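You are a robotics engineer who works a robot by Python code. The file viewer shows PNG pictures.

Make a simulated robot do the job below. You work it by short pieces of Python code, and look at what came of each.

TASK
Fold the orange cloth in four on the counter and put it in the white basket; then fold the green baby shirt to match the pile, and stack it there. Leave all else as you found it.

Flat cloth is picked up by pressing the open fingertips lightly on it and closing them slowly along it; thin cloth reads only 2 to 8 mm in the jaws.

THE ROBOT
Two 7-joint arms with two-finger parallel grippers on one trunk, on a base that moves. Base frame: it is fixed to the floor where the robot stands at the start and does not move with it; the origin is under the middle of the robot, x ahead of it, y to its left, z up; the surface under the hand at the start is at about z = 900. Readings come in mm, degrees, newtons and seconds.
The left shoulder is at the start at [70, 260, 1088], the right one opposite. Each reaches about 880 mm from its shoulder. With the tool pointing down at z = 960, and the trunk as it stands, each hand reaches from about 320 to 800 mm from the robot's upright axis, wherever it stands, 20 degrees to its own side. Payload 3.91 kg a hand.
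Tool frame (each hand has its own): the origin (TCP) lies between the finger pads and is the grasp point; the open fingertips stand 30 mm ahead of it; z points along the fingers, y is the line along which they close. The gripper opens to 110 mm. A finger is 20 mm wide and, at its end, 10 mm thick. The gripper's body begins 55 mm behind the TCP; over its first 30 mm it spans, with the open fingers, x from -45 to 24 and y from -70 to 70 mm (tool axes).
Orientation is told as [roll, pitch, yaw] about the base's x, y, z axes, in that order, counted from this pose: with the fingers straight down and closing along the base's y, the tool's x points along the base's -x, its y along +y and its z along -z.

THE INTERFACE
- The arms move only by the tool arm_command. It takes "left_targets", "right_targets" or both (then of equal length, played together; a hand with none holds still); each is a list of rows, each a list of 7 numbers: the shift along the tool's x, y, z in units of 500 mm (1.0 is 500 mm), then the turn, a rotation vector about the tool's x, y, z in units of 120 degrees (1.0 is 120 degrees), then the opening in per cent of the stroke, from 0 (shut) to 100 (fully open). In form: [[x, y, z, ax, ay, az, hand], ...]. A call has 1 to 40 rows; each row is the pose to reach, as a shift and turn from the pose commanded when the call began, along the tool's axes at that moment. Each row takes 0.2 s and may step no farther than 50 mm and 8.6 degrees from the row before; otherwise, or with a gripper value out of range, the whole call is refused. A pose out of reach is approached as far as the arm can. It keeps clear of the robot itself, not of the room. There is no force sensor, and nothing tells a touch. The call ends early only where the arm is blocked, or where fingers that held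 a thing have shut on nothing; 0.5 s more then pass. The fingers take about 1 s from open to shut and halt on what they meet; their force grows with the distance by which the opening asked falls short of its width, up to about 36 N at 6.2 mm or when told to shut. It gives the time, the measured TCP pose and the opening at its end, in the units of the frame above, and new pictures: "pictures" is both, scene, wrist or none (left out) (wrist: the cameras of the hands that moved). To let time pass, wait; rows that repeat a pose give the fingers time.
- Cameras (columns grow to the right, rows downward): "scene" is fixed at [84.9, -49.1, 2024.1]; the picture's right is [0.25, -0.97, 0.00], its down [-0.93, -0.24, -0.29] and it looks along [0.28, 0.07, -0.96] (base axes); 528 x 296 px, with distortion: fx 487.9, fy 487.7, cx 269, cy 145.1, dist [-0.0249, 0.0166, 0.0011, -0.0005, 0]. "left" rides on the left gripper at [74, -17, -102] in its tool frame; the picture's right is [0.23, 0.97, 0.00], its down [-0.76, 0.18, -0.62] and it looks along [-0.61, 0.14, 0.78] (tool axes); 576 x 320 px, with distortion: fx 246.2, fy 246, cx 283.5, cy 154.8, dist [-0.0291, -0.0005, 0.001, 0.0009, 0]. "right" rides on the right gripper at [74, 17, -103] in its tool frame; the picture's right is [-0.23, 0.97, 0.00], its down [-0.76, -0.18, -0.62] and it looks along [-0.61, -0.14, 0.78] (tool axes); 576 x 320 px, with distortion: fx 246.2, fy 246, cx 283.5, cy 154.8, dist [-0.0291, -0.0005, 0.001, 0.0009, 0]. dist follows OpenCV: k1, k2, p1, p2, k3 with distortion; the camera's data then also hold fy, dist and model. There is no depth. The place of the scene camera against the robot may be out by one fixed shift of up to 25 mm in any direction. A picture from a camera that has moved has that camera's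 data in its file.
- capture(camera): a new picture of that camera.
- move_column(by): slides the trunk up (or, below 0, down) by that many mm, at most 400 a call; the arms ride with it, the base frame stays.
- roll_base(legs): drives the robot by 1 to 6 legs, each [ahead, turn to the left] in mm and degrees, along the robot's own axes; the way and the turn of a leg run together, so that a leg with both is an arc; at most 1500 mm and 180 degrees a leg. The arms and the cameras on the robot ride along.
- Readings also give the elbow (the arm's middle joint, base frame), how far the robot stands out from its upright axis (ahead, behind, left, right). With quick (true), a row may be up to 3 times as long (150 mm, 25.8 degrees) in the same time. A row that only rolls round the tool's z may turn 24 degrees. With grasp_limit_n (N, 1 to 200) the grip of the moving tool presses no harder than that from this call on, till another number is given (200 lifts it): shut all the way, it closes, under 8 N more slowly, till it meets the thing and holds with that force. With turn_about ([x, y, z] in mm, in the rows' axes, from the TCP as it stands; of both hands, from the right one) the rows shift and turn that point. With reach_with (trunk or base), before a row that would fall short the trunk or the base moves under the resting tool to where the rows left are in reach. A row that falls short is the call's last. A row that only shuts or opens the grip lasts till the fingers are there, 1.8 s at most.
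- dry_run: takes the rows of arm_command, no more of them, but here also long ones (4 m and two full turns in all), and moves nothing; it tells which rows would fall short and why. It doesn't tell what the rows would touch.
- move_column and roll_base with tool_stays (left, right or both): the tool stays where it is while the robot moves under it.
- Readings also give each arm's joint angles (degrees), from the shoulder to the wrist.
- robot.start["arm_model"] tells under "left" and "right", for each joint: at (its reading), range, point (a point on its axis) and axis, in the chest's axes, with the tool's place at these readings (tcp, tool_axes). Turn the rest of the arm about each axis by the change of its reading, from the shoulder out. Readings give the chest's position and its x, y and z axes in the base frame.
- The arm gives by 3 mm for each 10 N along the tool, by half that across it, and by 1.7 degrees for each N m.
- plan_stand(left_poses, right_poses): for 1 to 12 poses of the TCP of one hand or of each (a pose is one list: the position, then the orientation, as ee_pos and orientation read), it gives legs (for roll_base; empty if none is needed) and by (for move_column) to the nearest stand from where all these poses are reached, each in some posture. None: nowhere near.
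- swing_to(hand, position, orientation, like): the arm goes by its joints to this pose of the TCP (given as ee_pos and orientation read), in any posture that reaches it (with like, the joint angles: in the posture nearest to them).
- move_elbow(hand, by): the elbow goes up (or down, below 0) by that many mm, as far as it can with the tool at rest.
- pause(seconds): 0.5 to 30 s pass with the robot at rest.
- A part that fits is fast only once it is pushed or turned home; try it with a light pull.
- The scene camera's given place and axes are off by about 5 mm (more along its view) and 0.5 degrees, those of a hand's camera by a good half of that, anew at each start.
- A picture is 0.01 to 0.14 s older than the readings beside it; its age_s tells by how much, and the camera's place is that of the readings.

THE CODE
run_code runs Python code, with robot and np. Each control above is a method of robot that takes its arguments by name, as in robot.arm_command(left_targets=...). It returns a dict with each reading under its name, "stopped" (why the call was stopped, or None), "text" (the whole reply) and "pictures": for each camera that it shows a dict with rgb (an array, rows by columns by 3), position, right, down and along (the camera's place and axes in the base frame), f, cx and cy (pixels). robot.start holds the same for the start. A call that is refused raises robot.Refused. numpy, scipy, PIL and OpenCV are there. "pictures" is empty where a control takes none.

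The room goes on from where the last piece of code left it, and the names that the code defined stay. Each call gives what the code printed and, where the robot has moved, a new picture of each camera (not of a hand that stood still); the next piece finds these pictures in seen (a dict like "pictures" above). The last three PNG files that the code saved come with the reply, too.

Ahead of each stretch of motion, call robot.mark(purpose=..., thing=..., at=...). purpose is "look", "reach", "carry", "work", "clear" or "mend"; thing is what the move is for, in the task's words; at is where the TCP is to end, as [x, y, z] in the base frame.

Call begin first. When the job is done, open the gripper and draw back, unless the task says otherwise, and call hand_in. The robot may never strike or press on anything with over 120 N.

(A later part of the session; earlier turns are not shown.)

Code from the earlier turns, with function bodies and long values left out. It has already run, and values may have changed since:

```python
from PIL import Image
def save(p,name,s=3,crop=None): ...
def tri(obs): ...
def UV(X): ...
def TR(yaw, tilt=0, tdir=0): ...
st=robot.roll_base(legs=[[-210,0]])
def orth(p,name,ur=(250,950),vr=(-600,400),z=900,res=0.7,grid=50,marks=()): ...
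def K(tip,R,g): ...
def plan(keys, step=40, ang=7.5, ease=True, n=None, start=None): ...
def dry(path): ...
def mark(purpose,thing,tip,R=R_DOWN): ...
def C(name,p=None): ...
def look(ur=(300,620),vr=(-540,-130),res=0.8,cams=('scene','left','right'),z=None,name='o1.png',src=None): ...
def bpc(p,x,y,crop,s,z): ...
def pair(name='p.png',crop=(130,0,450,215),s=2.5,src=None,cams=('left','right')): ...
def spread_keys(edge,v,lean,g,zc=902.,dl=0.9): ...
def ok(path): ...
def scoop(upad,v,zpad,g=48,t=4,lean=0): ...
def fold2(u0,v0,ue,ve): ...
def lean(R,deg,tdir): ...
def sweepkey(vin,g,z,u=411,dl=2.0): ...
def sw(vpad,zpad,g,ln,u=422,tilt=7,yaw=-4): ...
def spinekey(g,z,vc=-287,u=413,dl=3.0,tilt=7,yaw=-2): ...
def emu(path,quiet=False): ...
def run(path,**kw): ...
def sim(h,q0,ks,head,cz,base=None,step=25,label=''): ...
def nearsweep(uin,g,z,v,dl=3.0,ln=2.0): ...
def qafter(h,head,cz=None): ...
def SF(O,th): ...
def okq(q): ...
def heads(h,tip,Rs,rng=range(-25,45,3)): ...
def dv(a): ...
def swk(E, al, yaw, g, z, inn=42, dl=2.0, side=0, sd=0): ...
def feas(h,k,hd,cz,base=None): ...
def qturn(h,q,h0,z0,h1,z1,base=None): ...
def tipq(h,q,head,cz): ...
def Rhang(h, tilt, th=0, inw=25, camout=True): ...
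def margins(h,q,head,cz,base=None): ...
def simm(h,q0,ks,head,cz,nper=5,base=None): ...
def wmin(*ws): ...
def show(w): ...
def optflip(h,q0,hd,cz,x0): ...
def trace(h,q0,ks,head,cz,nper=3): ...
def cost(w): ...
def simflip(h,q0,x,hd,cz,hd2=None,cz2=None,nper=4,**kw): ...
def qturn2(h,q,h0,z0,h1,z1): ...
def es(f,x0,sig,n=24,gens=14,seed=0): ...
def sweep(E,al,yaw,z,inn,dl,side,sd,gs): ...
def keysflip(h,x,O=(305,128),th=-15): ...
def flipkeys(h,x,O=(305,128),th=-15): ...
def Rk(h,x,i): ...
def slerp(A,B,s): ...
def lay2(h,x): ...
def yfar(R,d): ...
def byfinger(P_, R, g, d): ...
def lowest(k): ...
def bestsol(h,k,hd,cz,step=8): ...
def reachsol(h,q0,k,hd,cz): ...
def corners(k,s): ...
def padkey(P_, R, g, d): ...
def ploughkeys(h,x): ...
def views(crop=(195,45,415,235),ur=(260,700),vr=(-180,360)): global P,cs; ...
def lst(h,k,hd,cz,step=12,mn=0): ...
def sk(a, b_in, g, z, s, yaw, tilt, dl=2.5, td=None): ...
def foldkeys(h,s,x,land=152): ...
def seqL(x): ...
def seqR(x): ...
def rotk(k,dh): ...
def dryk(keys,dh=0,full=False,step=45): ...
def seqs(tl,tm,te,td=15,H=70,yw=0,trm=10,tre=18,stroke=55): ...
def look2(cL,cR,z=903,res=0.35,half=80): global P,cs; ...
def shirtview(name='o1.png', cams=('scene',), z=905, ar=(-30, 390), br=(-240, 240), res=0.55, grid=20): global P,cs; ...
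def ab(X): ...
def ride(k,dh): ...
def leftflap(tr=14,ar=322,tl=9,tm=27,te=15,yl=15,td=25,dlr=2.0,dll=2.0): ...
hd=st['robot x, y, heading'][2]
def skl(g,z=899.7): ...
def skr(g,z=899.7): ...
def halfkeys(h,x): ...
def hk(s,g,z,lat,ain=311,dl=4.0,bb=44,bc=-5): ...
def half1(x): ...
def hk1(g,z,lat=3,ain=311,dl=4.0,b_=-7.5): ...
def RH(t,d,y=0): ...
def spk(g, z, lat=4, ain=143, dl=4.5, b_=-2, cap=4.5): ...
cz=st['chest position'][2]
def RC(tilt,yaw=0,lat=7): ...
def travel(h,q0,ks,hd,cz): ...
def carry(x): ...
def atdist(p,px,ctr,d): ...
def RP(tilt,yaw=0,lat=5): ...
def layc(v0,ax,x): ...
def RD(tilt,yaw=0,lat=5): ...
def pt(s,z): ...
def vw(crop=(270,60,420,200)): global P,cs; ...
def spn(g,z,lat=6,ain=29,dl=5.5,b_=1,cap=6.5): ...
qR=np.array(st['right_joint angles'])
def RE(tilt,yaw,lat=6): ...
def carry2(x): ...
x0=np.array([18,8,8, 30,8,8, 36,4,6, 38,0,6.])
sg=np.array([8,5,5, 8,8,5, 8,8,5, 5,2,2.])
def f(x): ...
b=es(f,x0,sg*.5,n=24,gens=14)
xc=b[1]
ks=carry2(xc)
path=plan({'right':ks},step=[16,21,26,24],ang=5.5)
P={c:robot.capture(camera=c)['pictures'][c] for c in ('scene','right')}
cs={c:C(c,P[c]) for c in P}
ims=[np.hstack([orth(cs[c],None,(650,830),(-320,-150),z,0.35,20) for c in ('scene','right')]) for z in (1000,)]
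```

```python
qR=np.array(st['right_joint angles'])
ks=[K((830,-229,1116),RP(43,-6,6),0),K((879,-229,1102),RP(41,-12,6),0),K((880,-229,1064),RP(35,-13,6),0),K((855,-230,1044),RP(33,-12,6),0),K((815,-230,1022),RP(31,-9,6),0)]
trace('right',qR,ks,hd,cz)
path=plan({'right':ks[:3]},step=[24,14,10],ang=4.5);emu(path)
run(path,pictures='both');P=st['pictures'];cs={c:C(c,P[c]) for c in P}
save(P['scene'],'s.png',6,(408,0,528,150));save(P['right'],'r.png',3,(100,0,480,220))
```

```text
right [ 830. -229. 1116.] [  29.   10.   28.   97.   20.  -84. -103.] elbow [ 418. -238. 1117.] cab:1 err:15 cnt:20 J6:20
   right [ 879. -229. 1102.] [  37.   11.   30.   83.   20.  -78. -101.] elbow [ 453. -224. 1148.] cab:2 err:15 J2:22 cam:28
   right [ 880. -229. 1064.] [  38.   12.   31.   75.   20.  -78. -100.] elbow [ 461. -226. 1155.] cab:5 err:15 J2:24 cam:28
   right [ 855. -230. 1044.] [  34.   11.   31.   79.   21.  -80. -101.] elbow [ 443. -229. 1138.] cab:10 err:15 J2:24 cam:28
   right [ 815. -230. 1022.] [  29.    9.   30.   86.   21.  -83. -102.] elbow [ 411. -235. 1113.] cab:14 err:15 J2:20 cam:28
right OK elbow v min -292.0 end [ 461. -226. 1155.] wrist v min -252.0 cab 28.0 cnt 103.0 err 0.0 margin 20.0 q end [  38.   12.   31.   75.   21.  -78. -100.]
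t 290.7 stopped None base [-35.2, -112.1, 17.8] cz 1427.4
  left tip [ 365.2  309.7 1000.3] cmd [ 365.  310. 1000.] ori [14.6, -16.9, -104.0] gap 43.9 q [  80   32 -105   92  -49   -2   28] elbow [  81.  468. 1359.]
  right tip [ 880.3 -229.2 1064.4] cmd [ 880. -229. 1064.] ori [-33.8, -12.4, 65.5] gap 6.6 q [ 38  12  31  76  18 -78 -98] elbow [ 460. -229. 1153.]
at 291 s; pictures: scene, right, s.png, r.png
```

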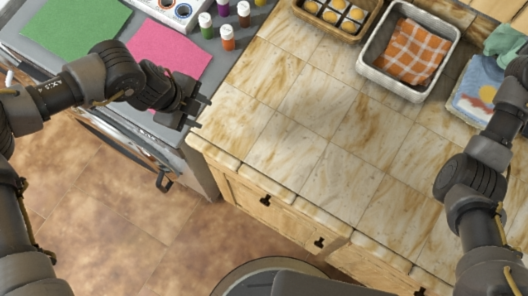

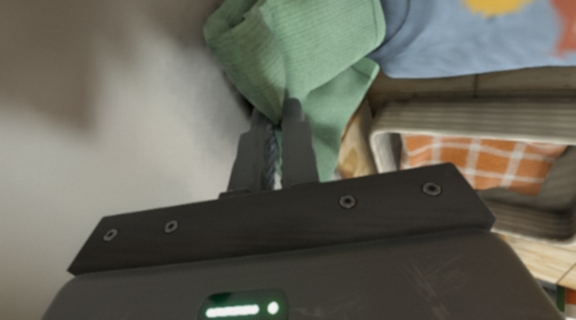

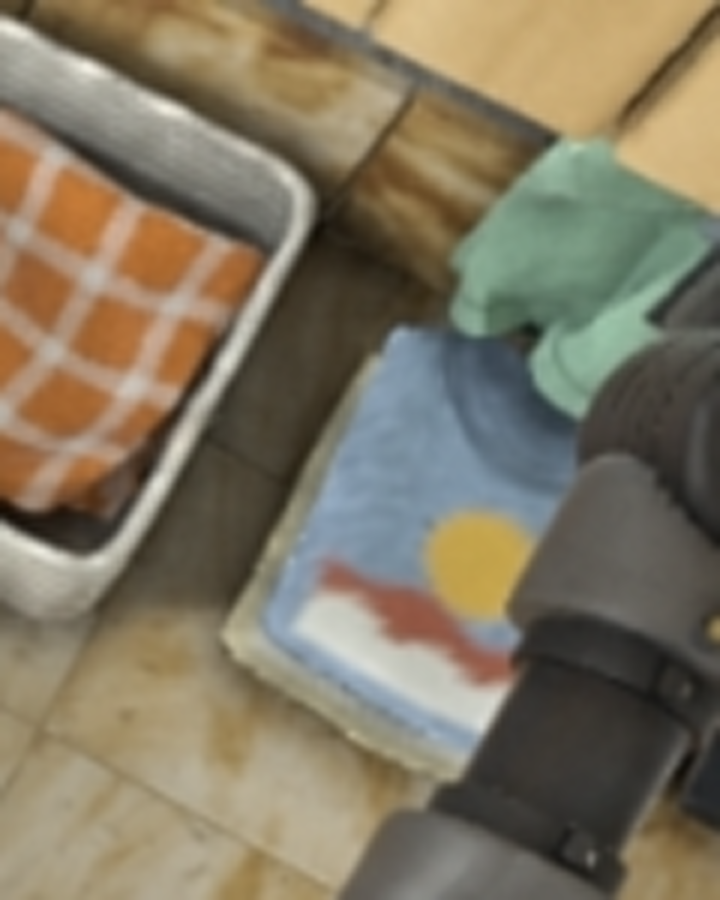

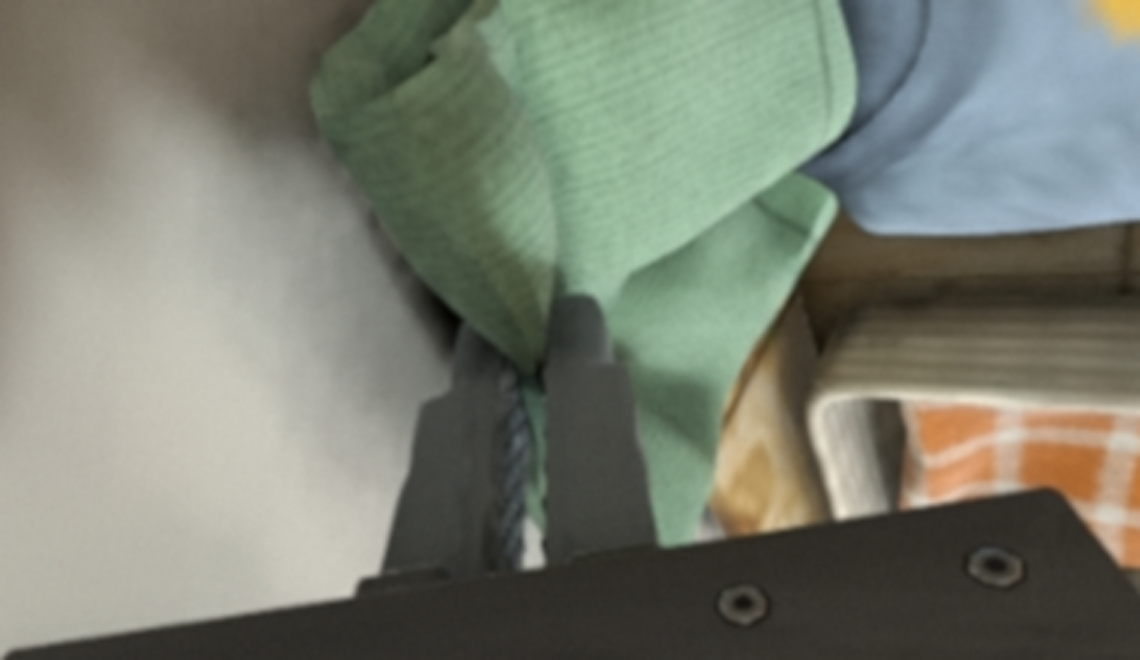

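```python
ks=[K((873,-229,1051),RP(34,-13,6),0),K((848,-230,1037),RP(33,-12,6),0),K((810,-230,1018),RP(31,-8,6),0),K((775,-230,996),RP(28,-4,6),0)]
path=plan({'right':ks},step=[7,10,11,11],ang=4.5);emu(path)
run(path,pictures='both');P=st['pictures'];cs={c:C(c,P[c]) for c in P}
save(P['scene'],'s.png',6,(408,0,528,150));save(P['right'],'r.png',3,(60,0,440,220))
```

```text
right OK elbow v min -243.0 end [ 379. -243. 1093.] wrist v min -253.0 cab 67.0 cnt 118.0 err 0.0 margin 29.0 q end [  23.    7.   30.   91.   17.  -86. -102.]
t 297.0 stopped None base [-35.2, -112.1, 17.8] cz 1427.4
  left tip [ 365.1  309.7 1000.3] cmd [ 365.  310. 1000.] ori [14.6, -17.0, -104.0] gap 43.9 q [  80   32 -105   92  -49   -2   28] elbow [  81.  468. 1359.]
  right tip [ 774.3 -230.2  996.3] cmd [ 775. -230.  996.] ori [-27.7, -7.3, 72.0] gap 6.6 q [  23    7   30   92   16  -86 -100] elbow [ 378. -243. 1093.]
at 297 s; pictures: scene, right, s.png, r.png
```

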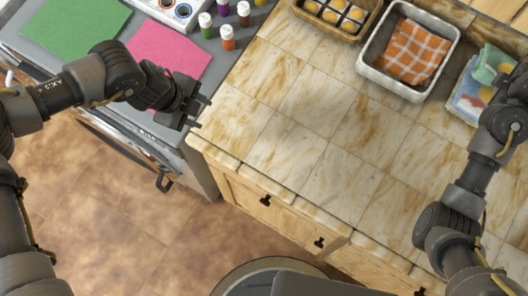

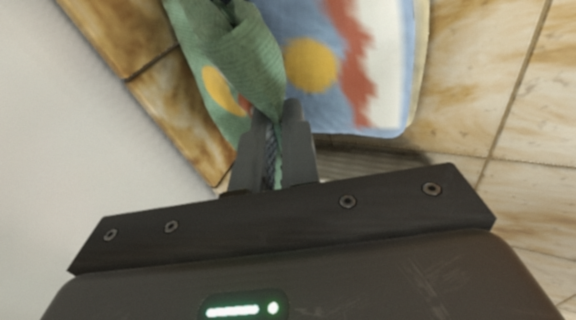

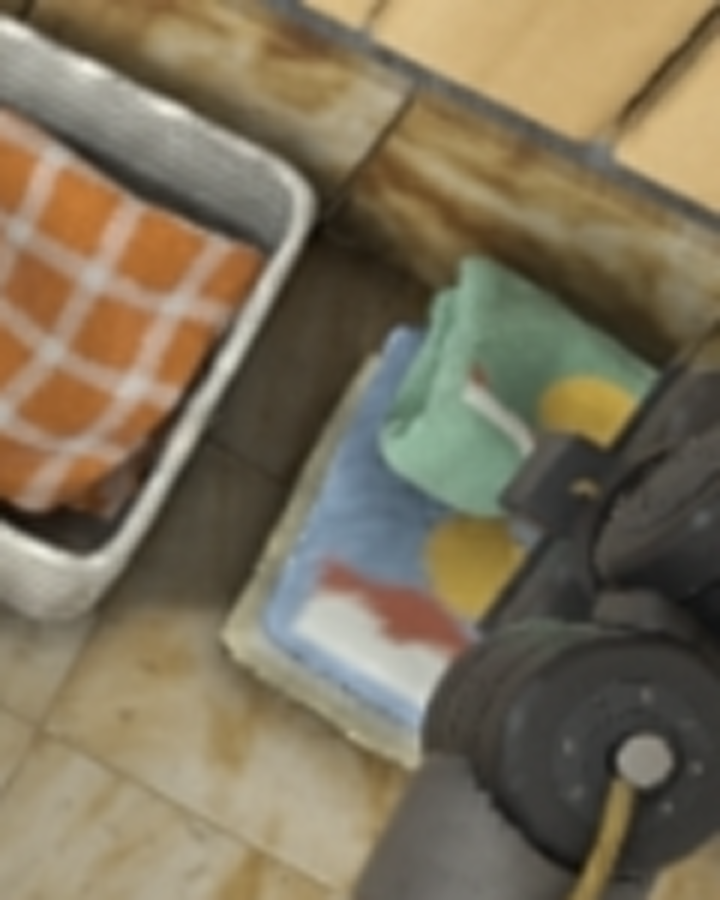

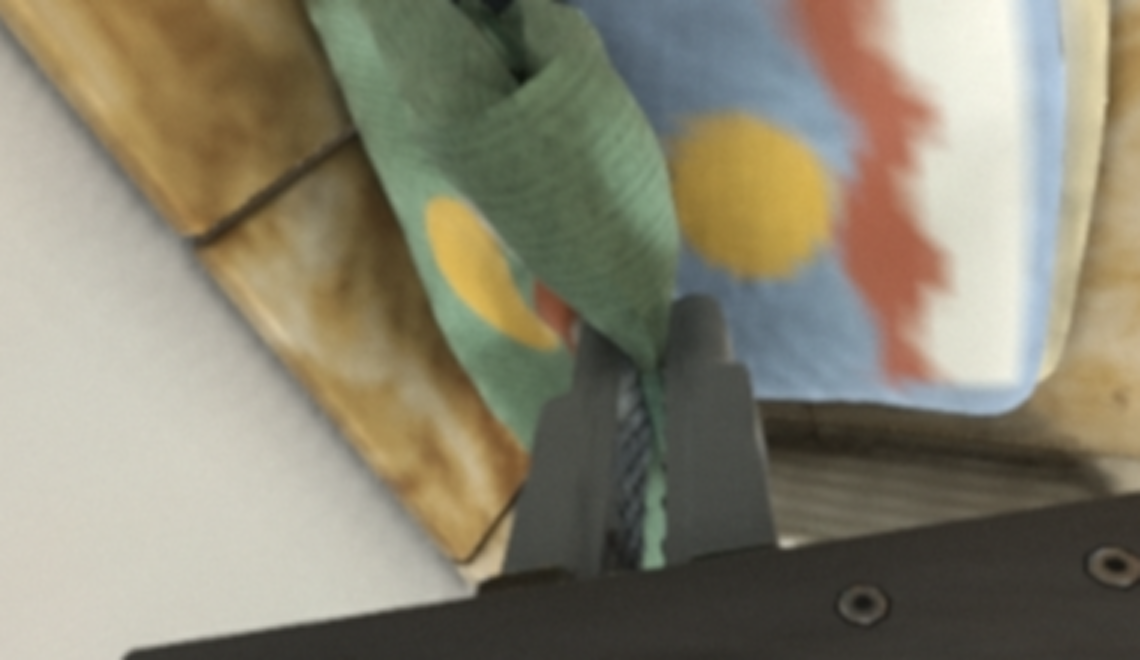

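```python
ks=[K((752,-230,984),RP(26,-1,6),0),K((734,-230,968),RP(22,0,6),0)]
path=plan({'right':ks},step=[9,9],ang=4.5);emu(path)
run(path,pictures='both');P=st['pictures'];cs={c:C(c,P[c]) for c in P}
save(P['scene'],'s.png',6,(408,0,528,150));save(P['right'],'r.png',3,(20,0,440,220))
```

```text
right OK elbow v min -251.0 end [ 356. -251. 1081.] wrist v min -253.0 cab 120.0 cnt 106.0 err 0.0 margin 24.0 q end [  19.    6.   30.   94.   15.  -91. -102.]
t 299.6 stopped None base [-35.2, -112.1, 17.8] cz 1427.4
  left tip [ 365.2  309.8 1000.3] cmd [ 365.  310. 1000.] ori [14.6, -16.9, -104.0] gap 43.9 q [  80   32 -105   92  -49   -2   28] elbow [  81.  468. 1359.]
  right tip [ 733.8 -230.6  968.7] cmd [ 734. -230.  968.] ori [-22.2, -5.6, 75.2] gap 6.6 q [  19    6   30   94   14  -91 -102] elbow [ 356. -251. 1081.]
at 300 s; pictures: scene, right, s.png, r.png
```

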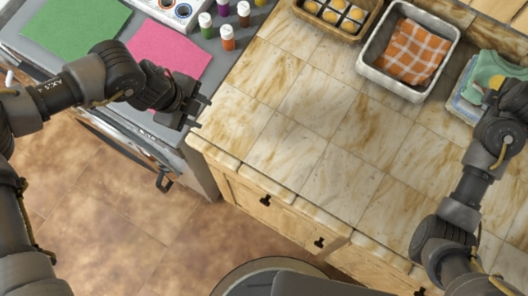

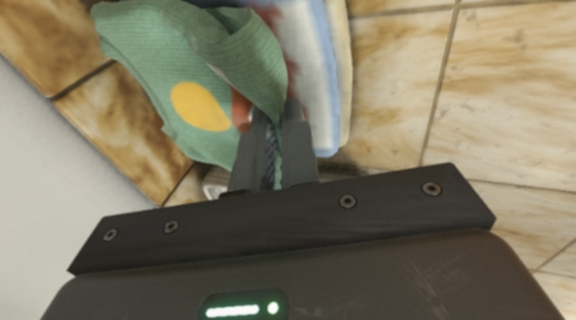

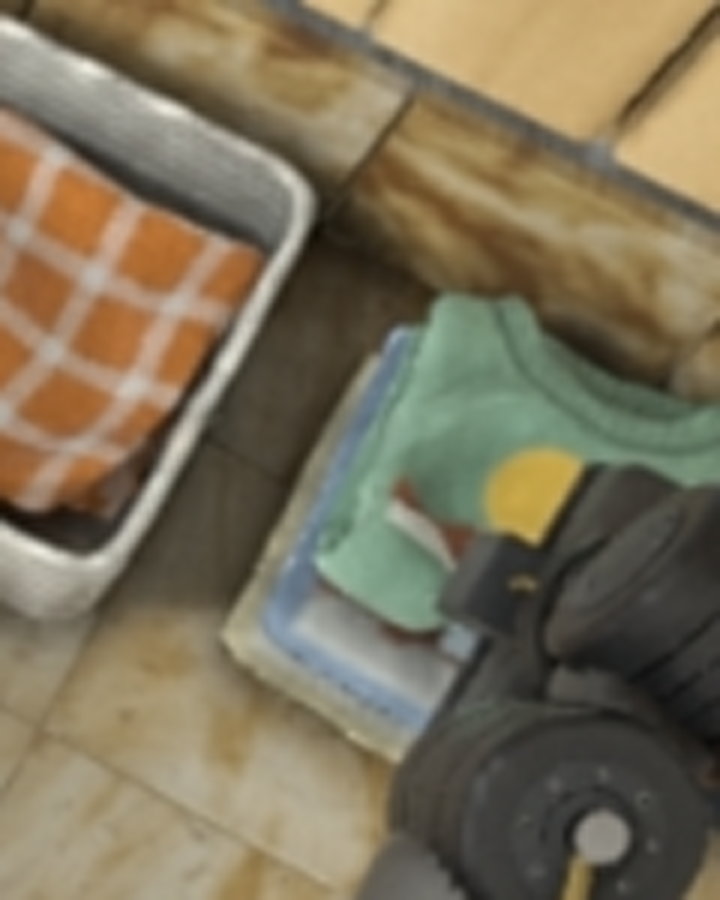

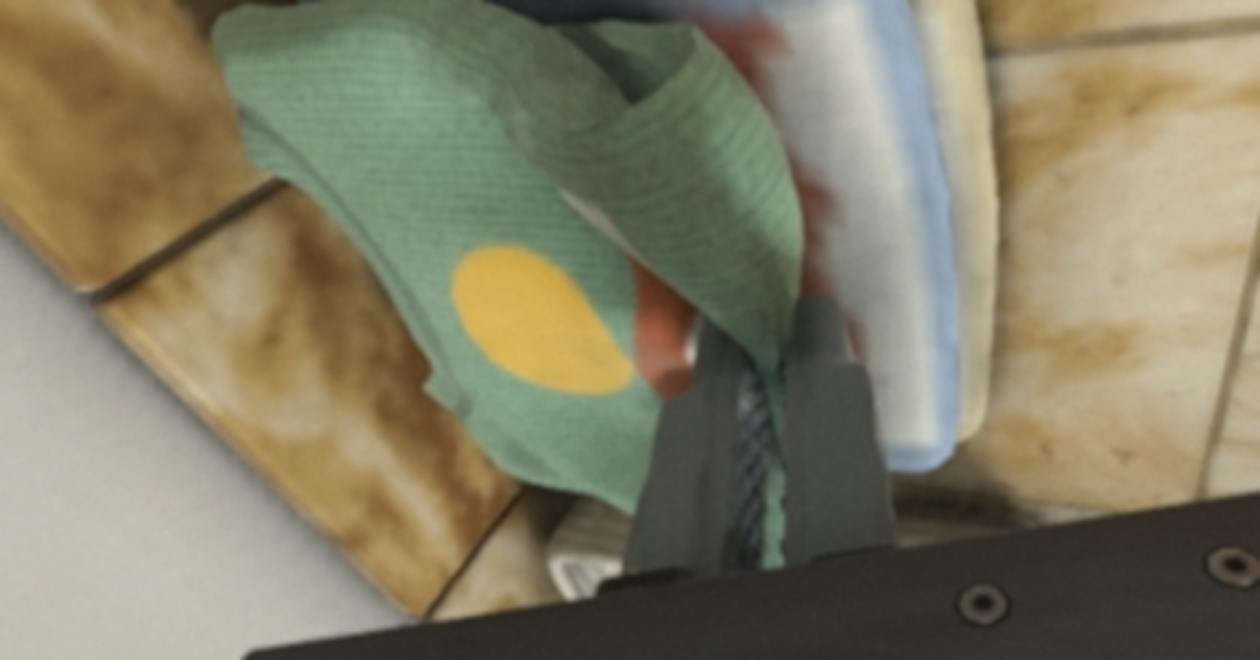

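```python
for nm,s_,r_ in (('left collar tip',(408+517/6-.4,296/6-.4),(20+425/3,388/3)),('left shoulder',(408+445/6-.4,296/6-.4),(20+505/3,470/3))):
    X,e=tri([(cs['scene'],*s_),(cs['right'],*r_)]);print(nm,UV(X).round(),np.round(e,1))
Image.fromarray(np.hstack([orth(cs[c],None,(660,920),(-330,-120),962,0.4,20) for c in ('scene','right')])).save('o1.png')
```

```text
left collar tip [ 889. -190.  949.] [0.8 0.8]
left shoulder [ 864. -162.  960.] [2.7 2.7]
at 300 s; pictures: o1.png
```

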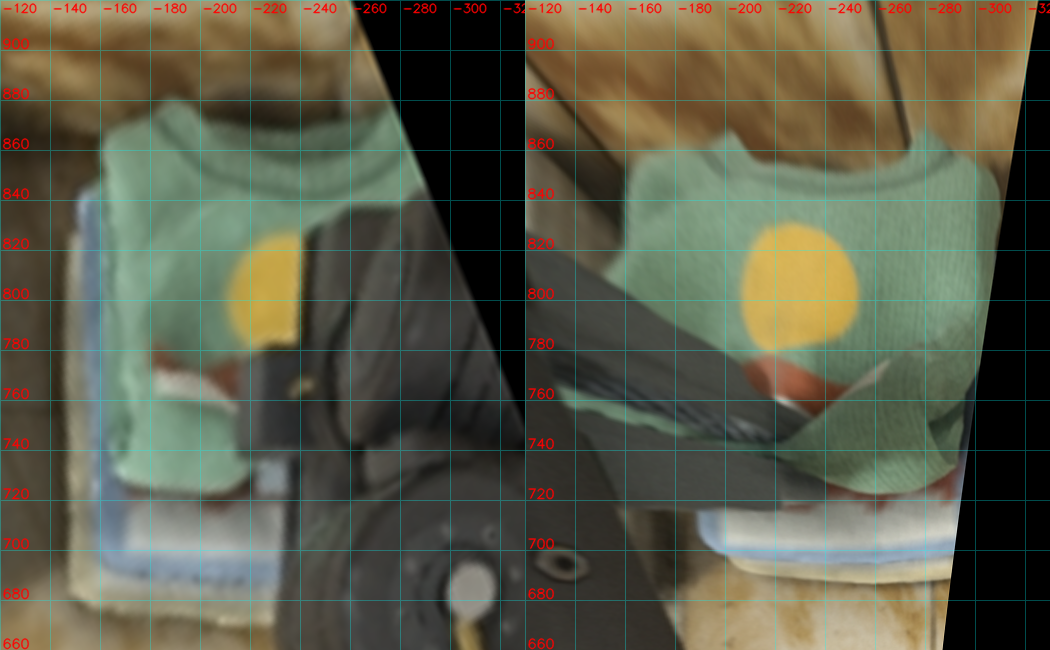

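```python
k1=K((731,-229,958),RP(16,0,6),0);k2,zn=padkey((733,-229,955),RP(11,0,5),60,0);print(zn)
trace('right',np.array(st['right_joint angles']),[k1,k2],hd,cz)
p1=plan({'right':[k1]},step=6,ang=3,ease=False);p2=plan({'right':[k2]},n=6,ease=False,start={'right':k1})
run(p1,pictures=None,quiet=True)
mark('clear','green baby shirt',k2[0],k2[1])
run(p2,pictures='both');P=st['pictures'];cs={c:C(c,P[c]) for c in P}
save(P['scene'],'s.png',6,(408,0,528,150));save(P['right'],'r.png',3,(0,0,420,220))
```

```text
941.6433703236419
   right [ 731. -229.  958.] [  21.    8.   29.   89.   14.  -95. -100.] elbow [ 372. -254. 1088.] err:15 J2:16 J6:20 cnt:20
   right [ 704. -229.  950.] [  19.    8.   27.   91.   15. -100.  -98.] elbow [ 364. -264. 1083.] J6:15 err:15 J2:18 cnt:21
t 303.9 stopped None base [-35.2, -112.1, 17.8] cz 1427.4
  left tip [ 365.2  309.8 1000.3] cmd [ 365.  310. 1000.] ori [14.6, -16.9, -104.0] gap 43.9 q [  80   32 -105   92  -49   -2   28] elbow [  81.  468. 1359.]
  right tip [ 703.9 -229.2  950.9] cmd [ 703.6 -229.   950.1] ori [-11.1, -5.0, 74.1] gap 59.7 q [  19    8   27   91   14 -100  -98] elbow [ 364. -263. 1084.]
at 304 s; pictures: scene, right, s.png, r.png
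```

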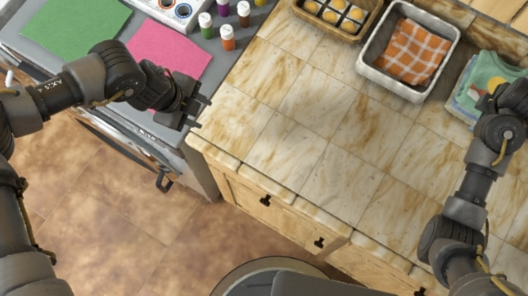

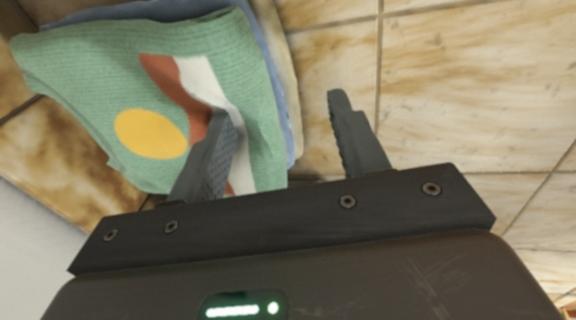

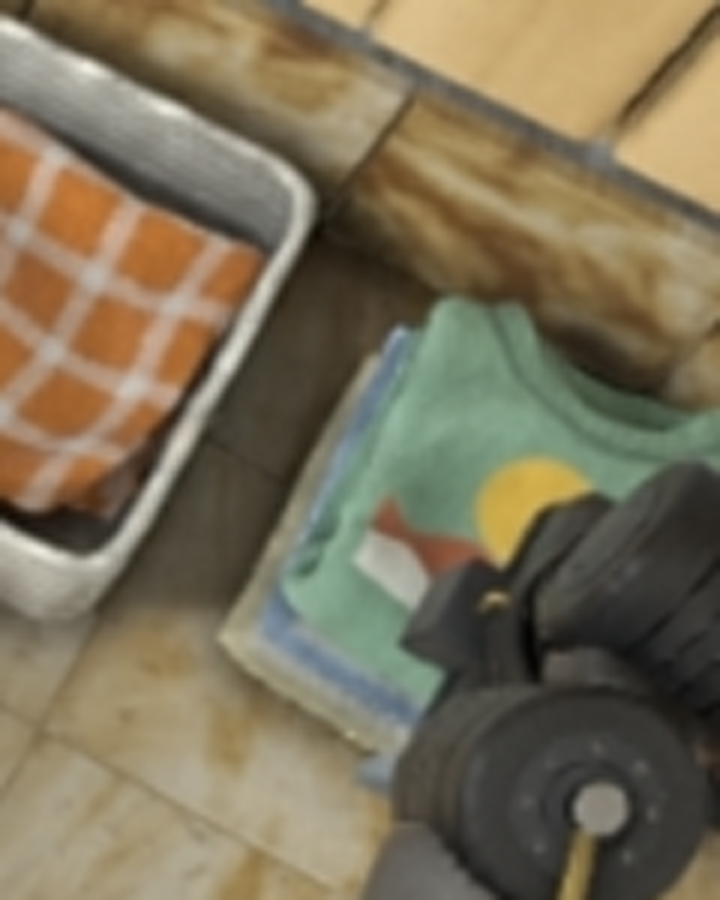

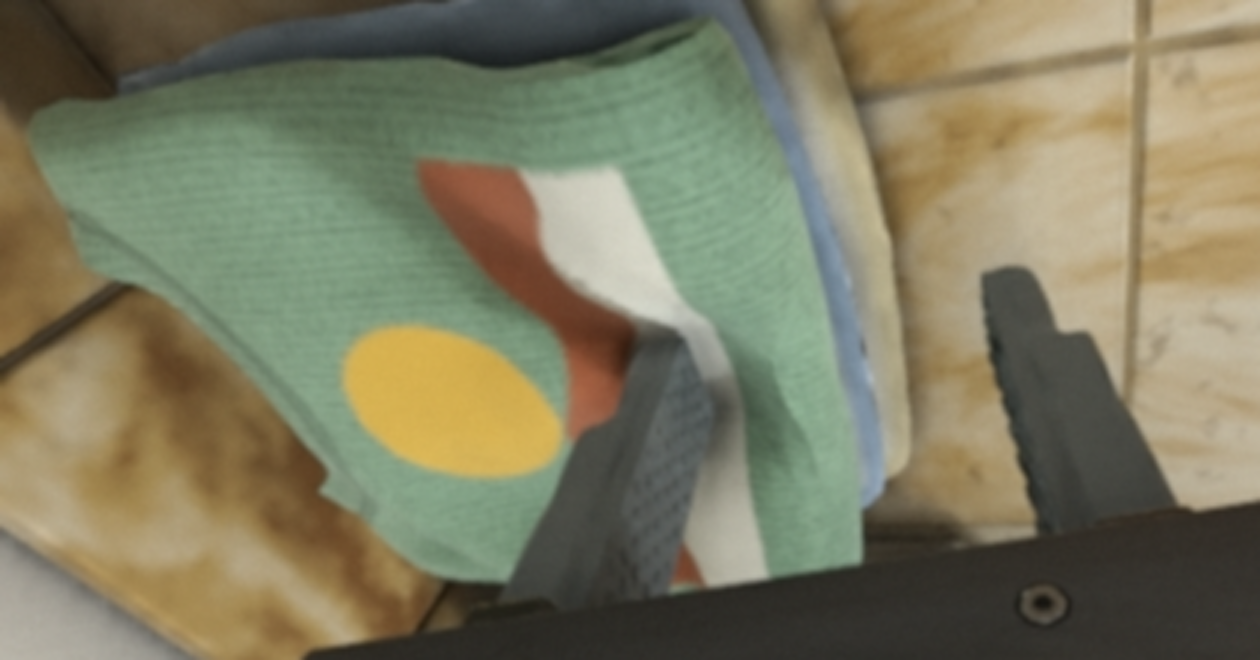

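```python
ks=[K((700,-229,985),RP(15,0,5),56),K((655,-232,1012),RP(22,0,4),60),K((600,-238,1022),RP(27,0,3),64)]
trace('right',np.array(st['right_joint angles']),ks,hd,cz)
path=plan({'right':ks},step=[14,20,20],ang=5);emu(path)
mark('clear','green baby shirt',ks[-1][0],ks[-1][1])
run(path,pictures='both');P=st['pictures'];cs={c:C(c,P[c]) for c in P}
save(P['scene'],'s.png',6,(348,0,528,150));save(P['right'],'r.png',3.5,(0,0,330,230))
Image.fromarray(np.hstack([orth(cs[c],None,(660,920),(-330,-120),958,0.4,20) for c in ('scene','right')])).save('o1.png')
```

```text
right [ 700. -229.  985.] [  17.    9.   25.   99.   15. -103.  -96.] elbow [ 358. -270. 1080.] J6:12 err:15 J2:18 cnt:20
   right [ 655. -232. 1012.] [   8.    8.   22.  115.   15. -103.  -92.] elbow [ 309. -296. 1062.] J6:12 err:15 cnt:15 J2:18
   right [ 600. -238. 1022.] [  -2.    8.   18.  128.   14. -101.  -84.] elbow [ 252. -333. 1053.] J6:12 cnt:14 J4:14 err:15
right OK elbow v min -335.0 end [ 252. -335. 1053.] wrist v min -256.0 cab 100.0 cnt 82.0 err 0.0 margin 11.0 q end [  -2.    8.   17.  128.   14. -101.  -84.]
t 306.4 stopped None base [-35.2, -112.1, 17.8] cz 1427.8
  left tip [ 365.3  309.6 1000.3] cmd [ 365.  310. 1000.] ori [14.6, -16.9, -103.9] gap 43.9 q [  80   32 -105   92  -49   -2   28] elbow [  81.  468. 1359.]
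  right tip [ 600.  -237.8 1022.1] cmd [ 600. -238. 1022.] ori [-27.0, -2.9, 74.4] gap 68.6 q [  -3   11   14  128   21 -102  -86] elbow [ 259. -352. 1057.]
at 306 s; pictures: scene, right, s.png, r.png, o1.png
```

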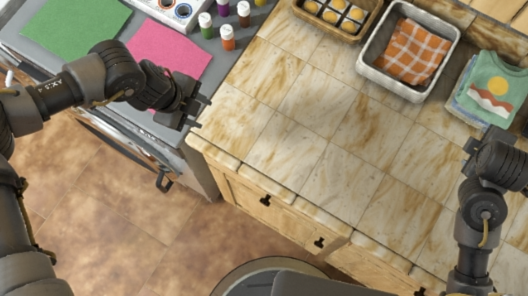

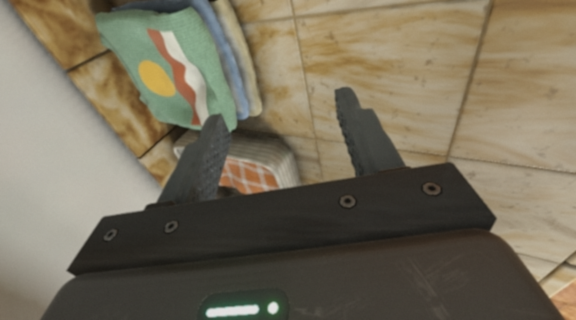

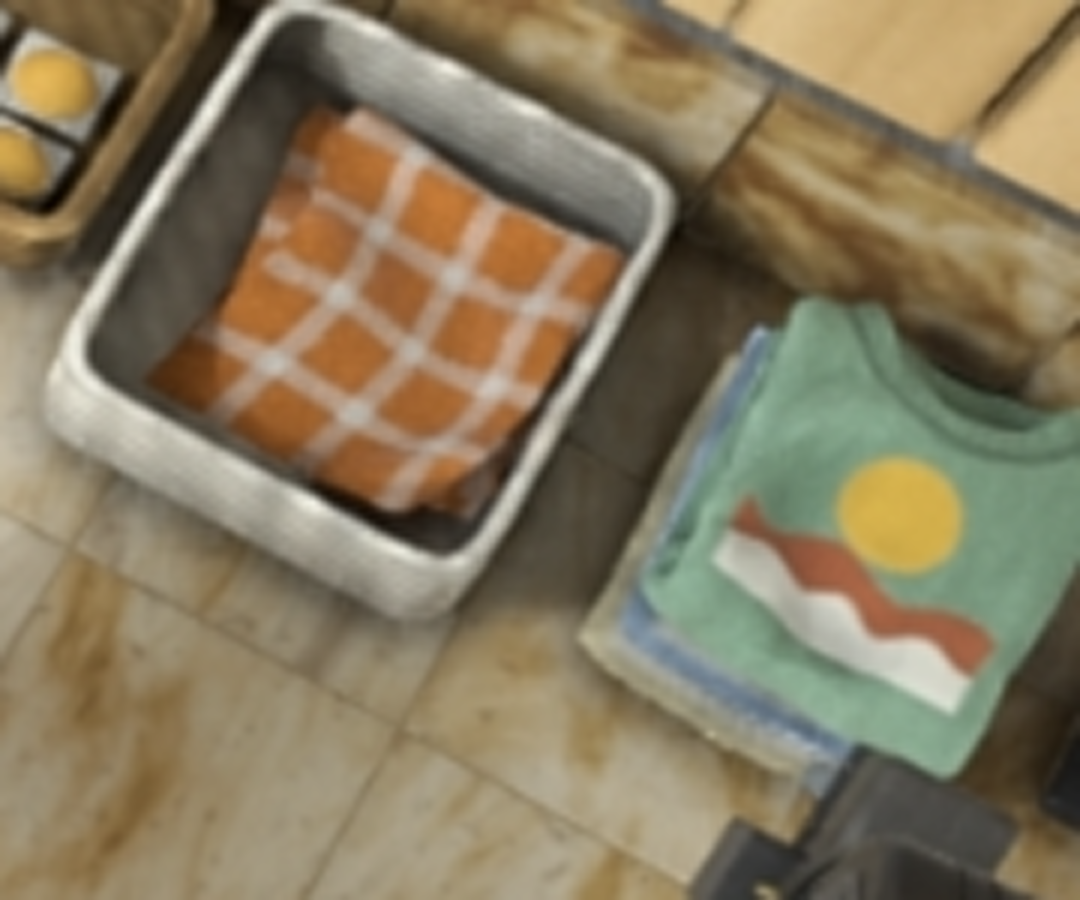

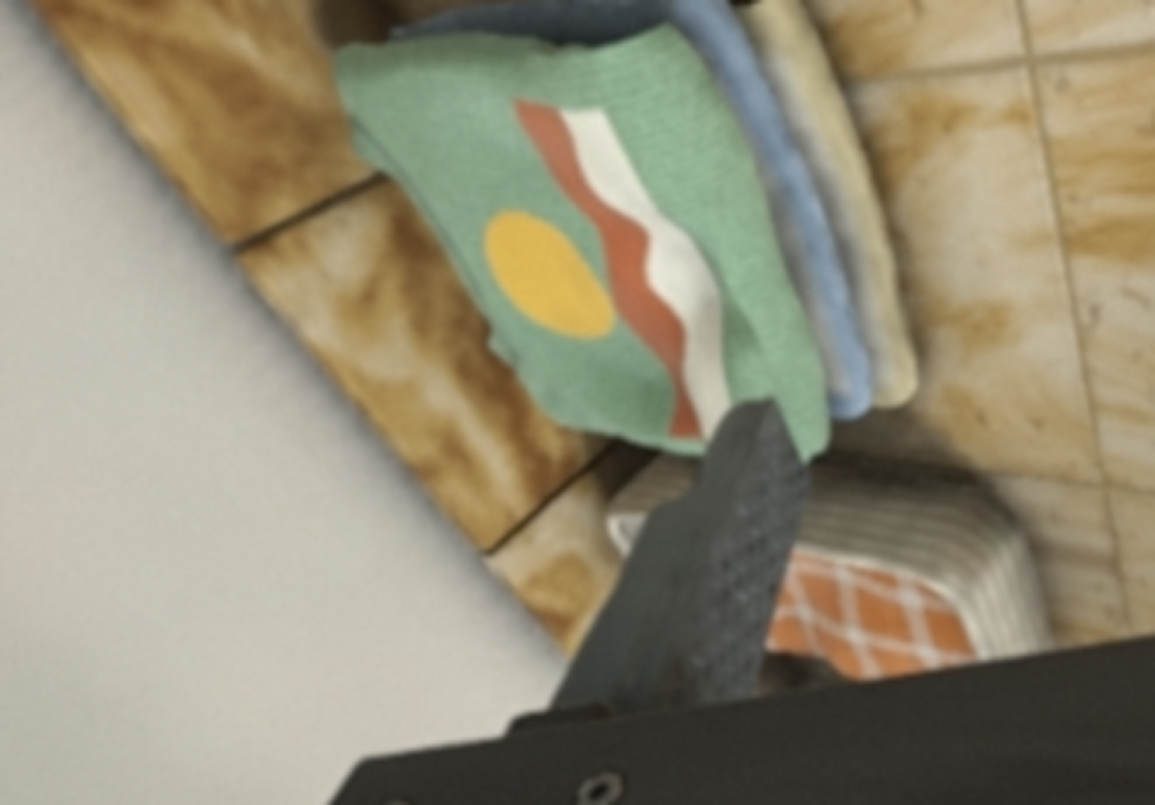

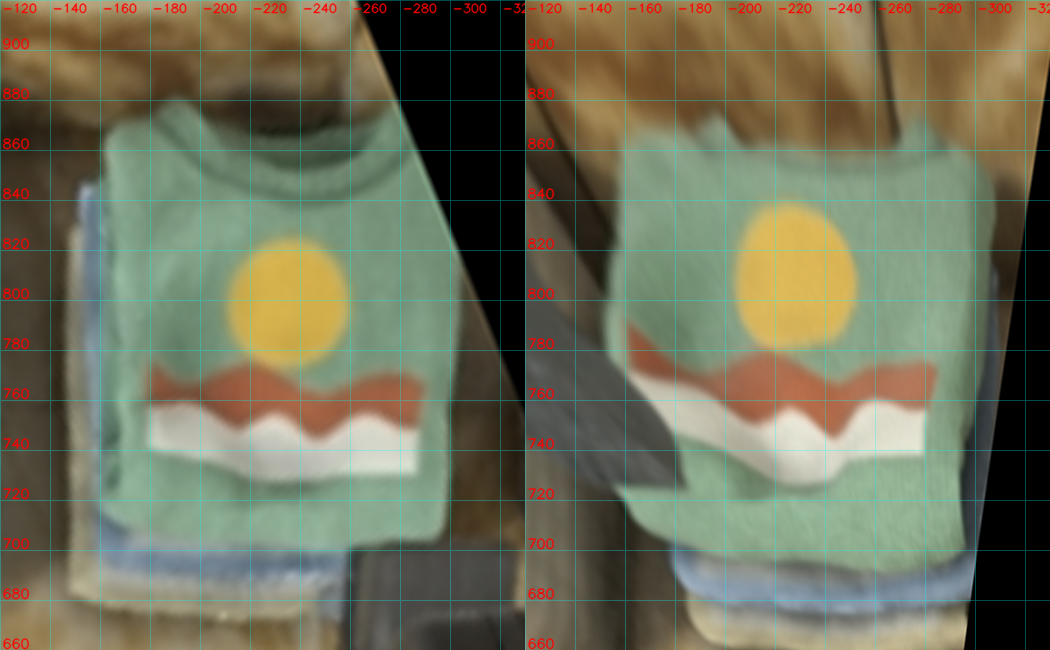

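```python
P={c:robot.capture(camera=c)['pictures'][c] for c in ('scene','right')};cs={c:C(c,P[c]) for c in P}
sp=lambda x,y:(348+x/6-.42,y/6-.42);rp=lambda x,y:(x/3.5-.36,y/3.5-.36)
for nm,s_,r_ in (('sun',sp(899,515),rp(549,274)),('print right top',sp(993,640),rp(516,100)),('print right bottom',sp(953,714),rp(603,109)),('print left top',sp(749,495),rp(670,437)),('spine right',sp(948,777),rp(668,25)),('left collar tip',sp(876,301),rp(490,345))):
    X,e=tri([(cs['scene'],*s_),(cs['right'],*r_)]);print(nm,UV(X).round(),np.round(e,1))
Image.fromarray(orth(cs['scene'],None,(670,910),(-120,110),915,0.3,20)).save('o1.png')
s0=robot.start['pictures']['scene']['rgb'];s1=P['scene']['rgb']
save(np.vstack([s0,s1]),'s.png',2.2)
```

```text
sun [ 794. -233.  965.] [0.1 0.1]
print right top [ 764. -286.  963.] [0.4 0.4]
print right bottom [ 723. -283.  970.] [0.8 0.8]
print left top [ 763. -177.  976.] [0.4 0.4]
spine right [ 707. -295.  953.] [1.2 1.2]
left collar tip [ 889. -191.  949.] [0.9 0.9]
at 306 s; pictures: o1.png, s.png
```

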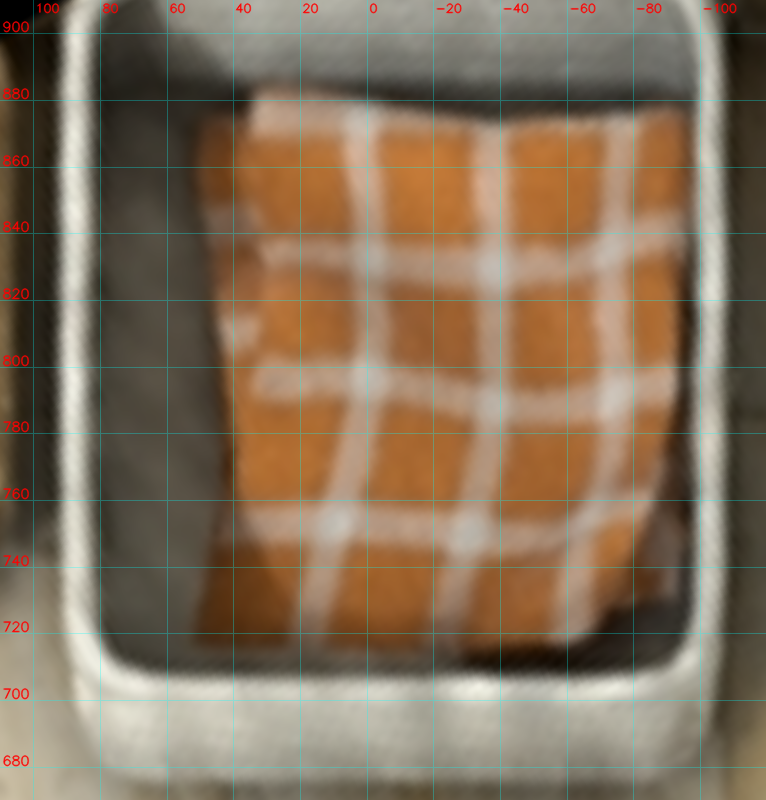

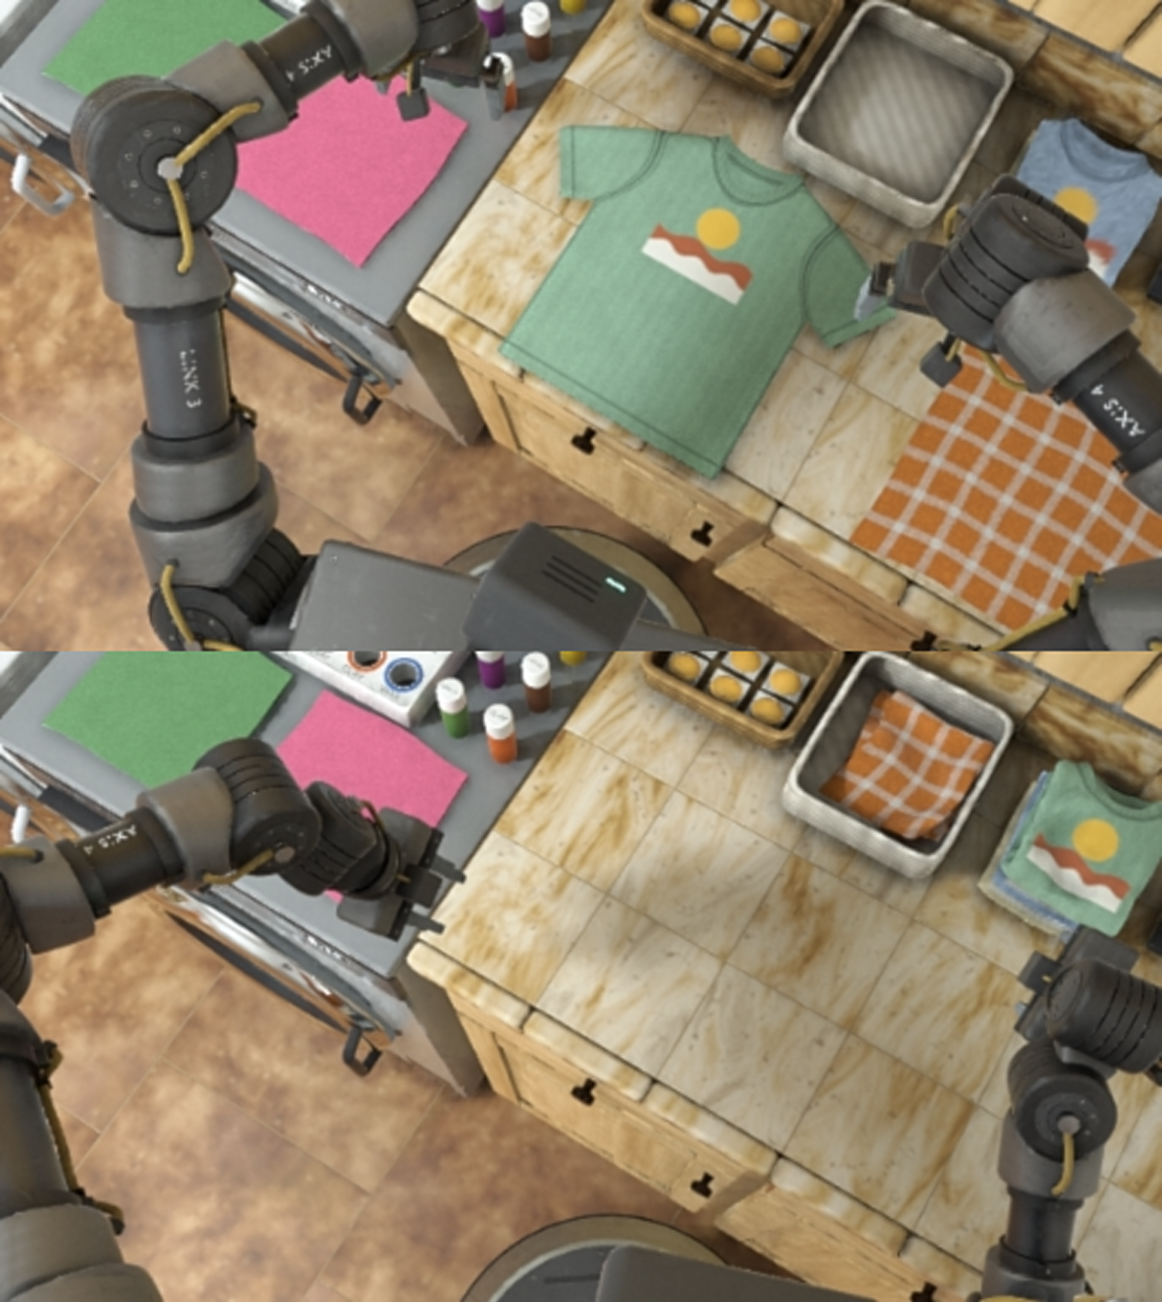

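```python
from PIL import Image
r = robot.capture(camera="scene")
p = r["pictures"]["scene"]
im = Image.fromarray(np.asarray(p["rgb"]).astype(np.uint8))
im = im.resize((im.width*3, im.height*3), Image.LANCZOS)
im.save("final_scene.png")
print(r["text"][:1500])
```

```text
taken
at 306 s; pictures: final_scene.png
```

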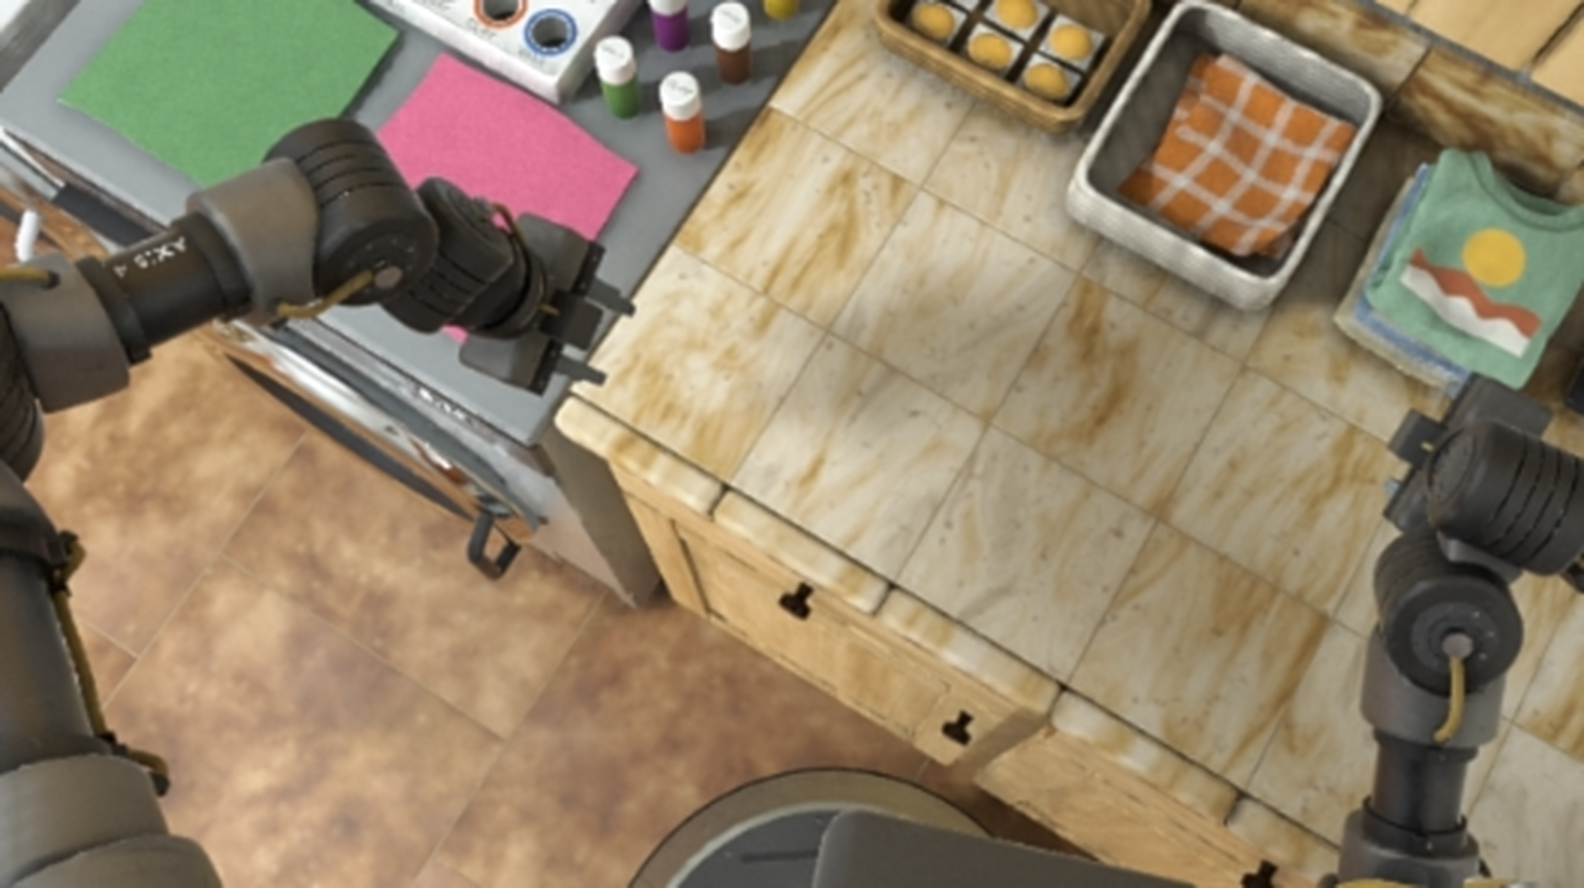

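Request:
hand_in()

```text
Handed in.
```

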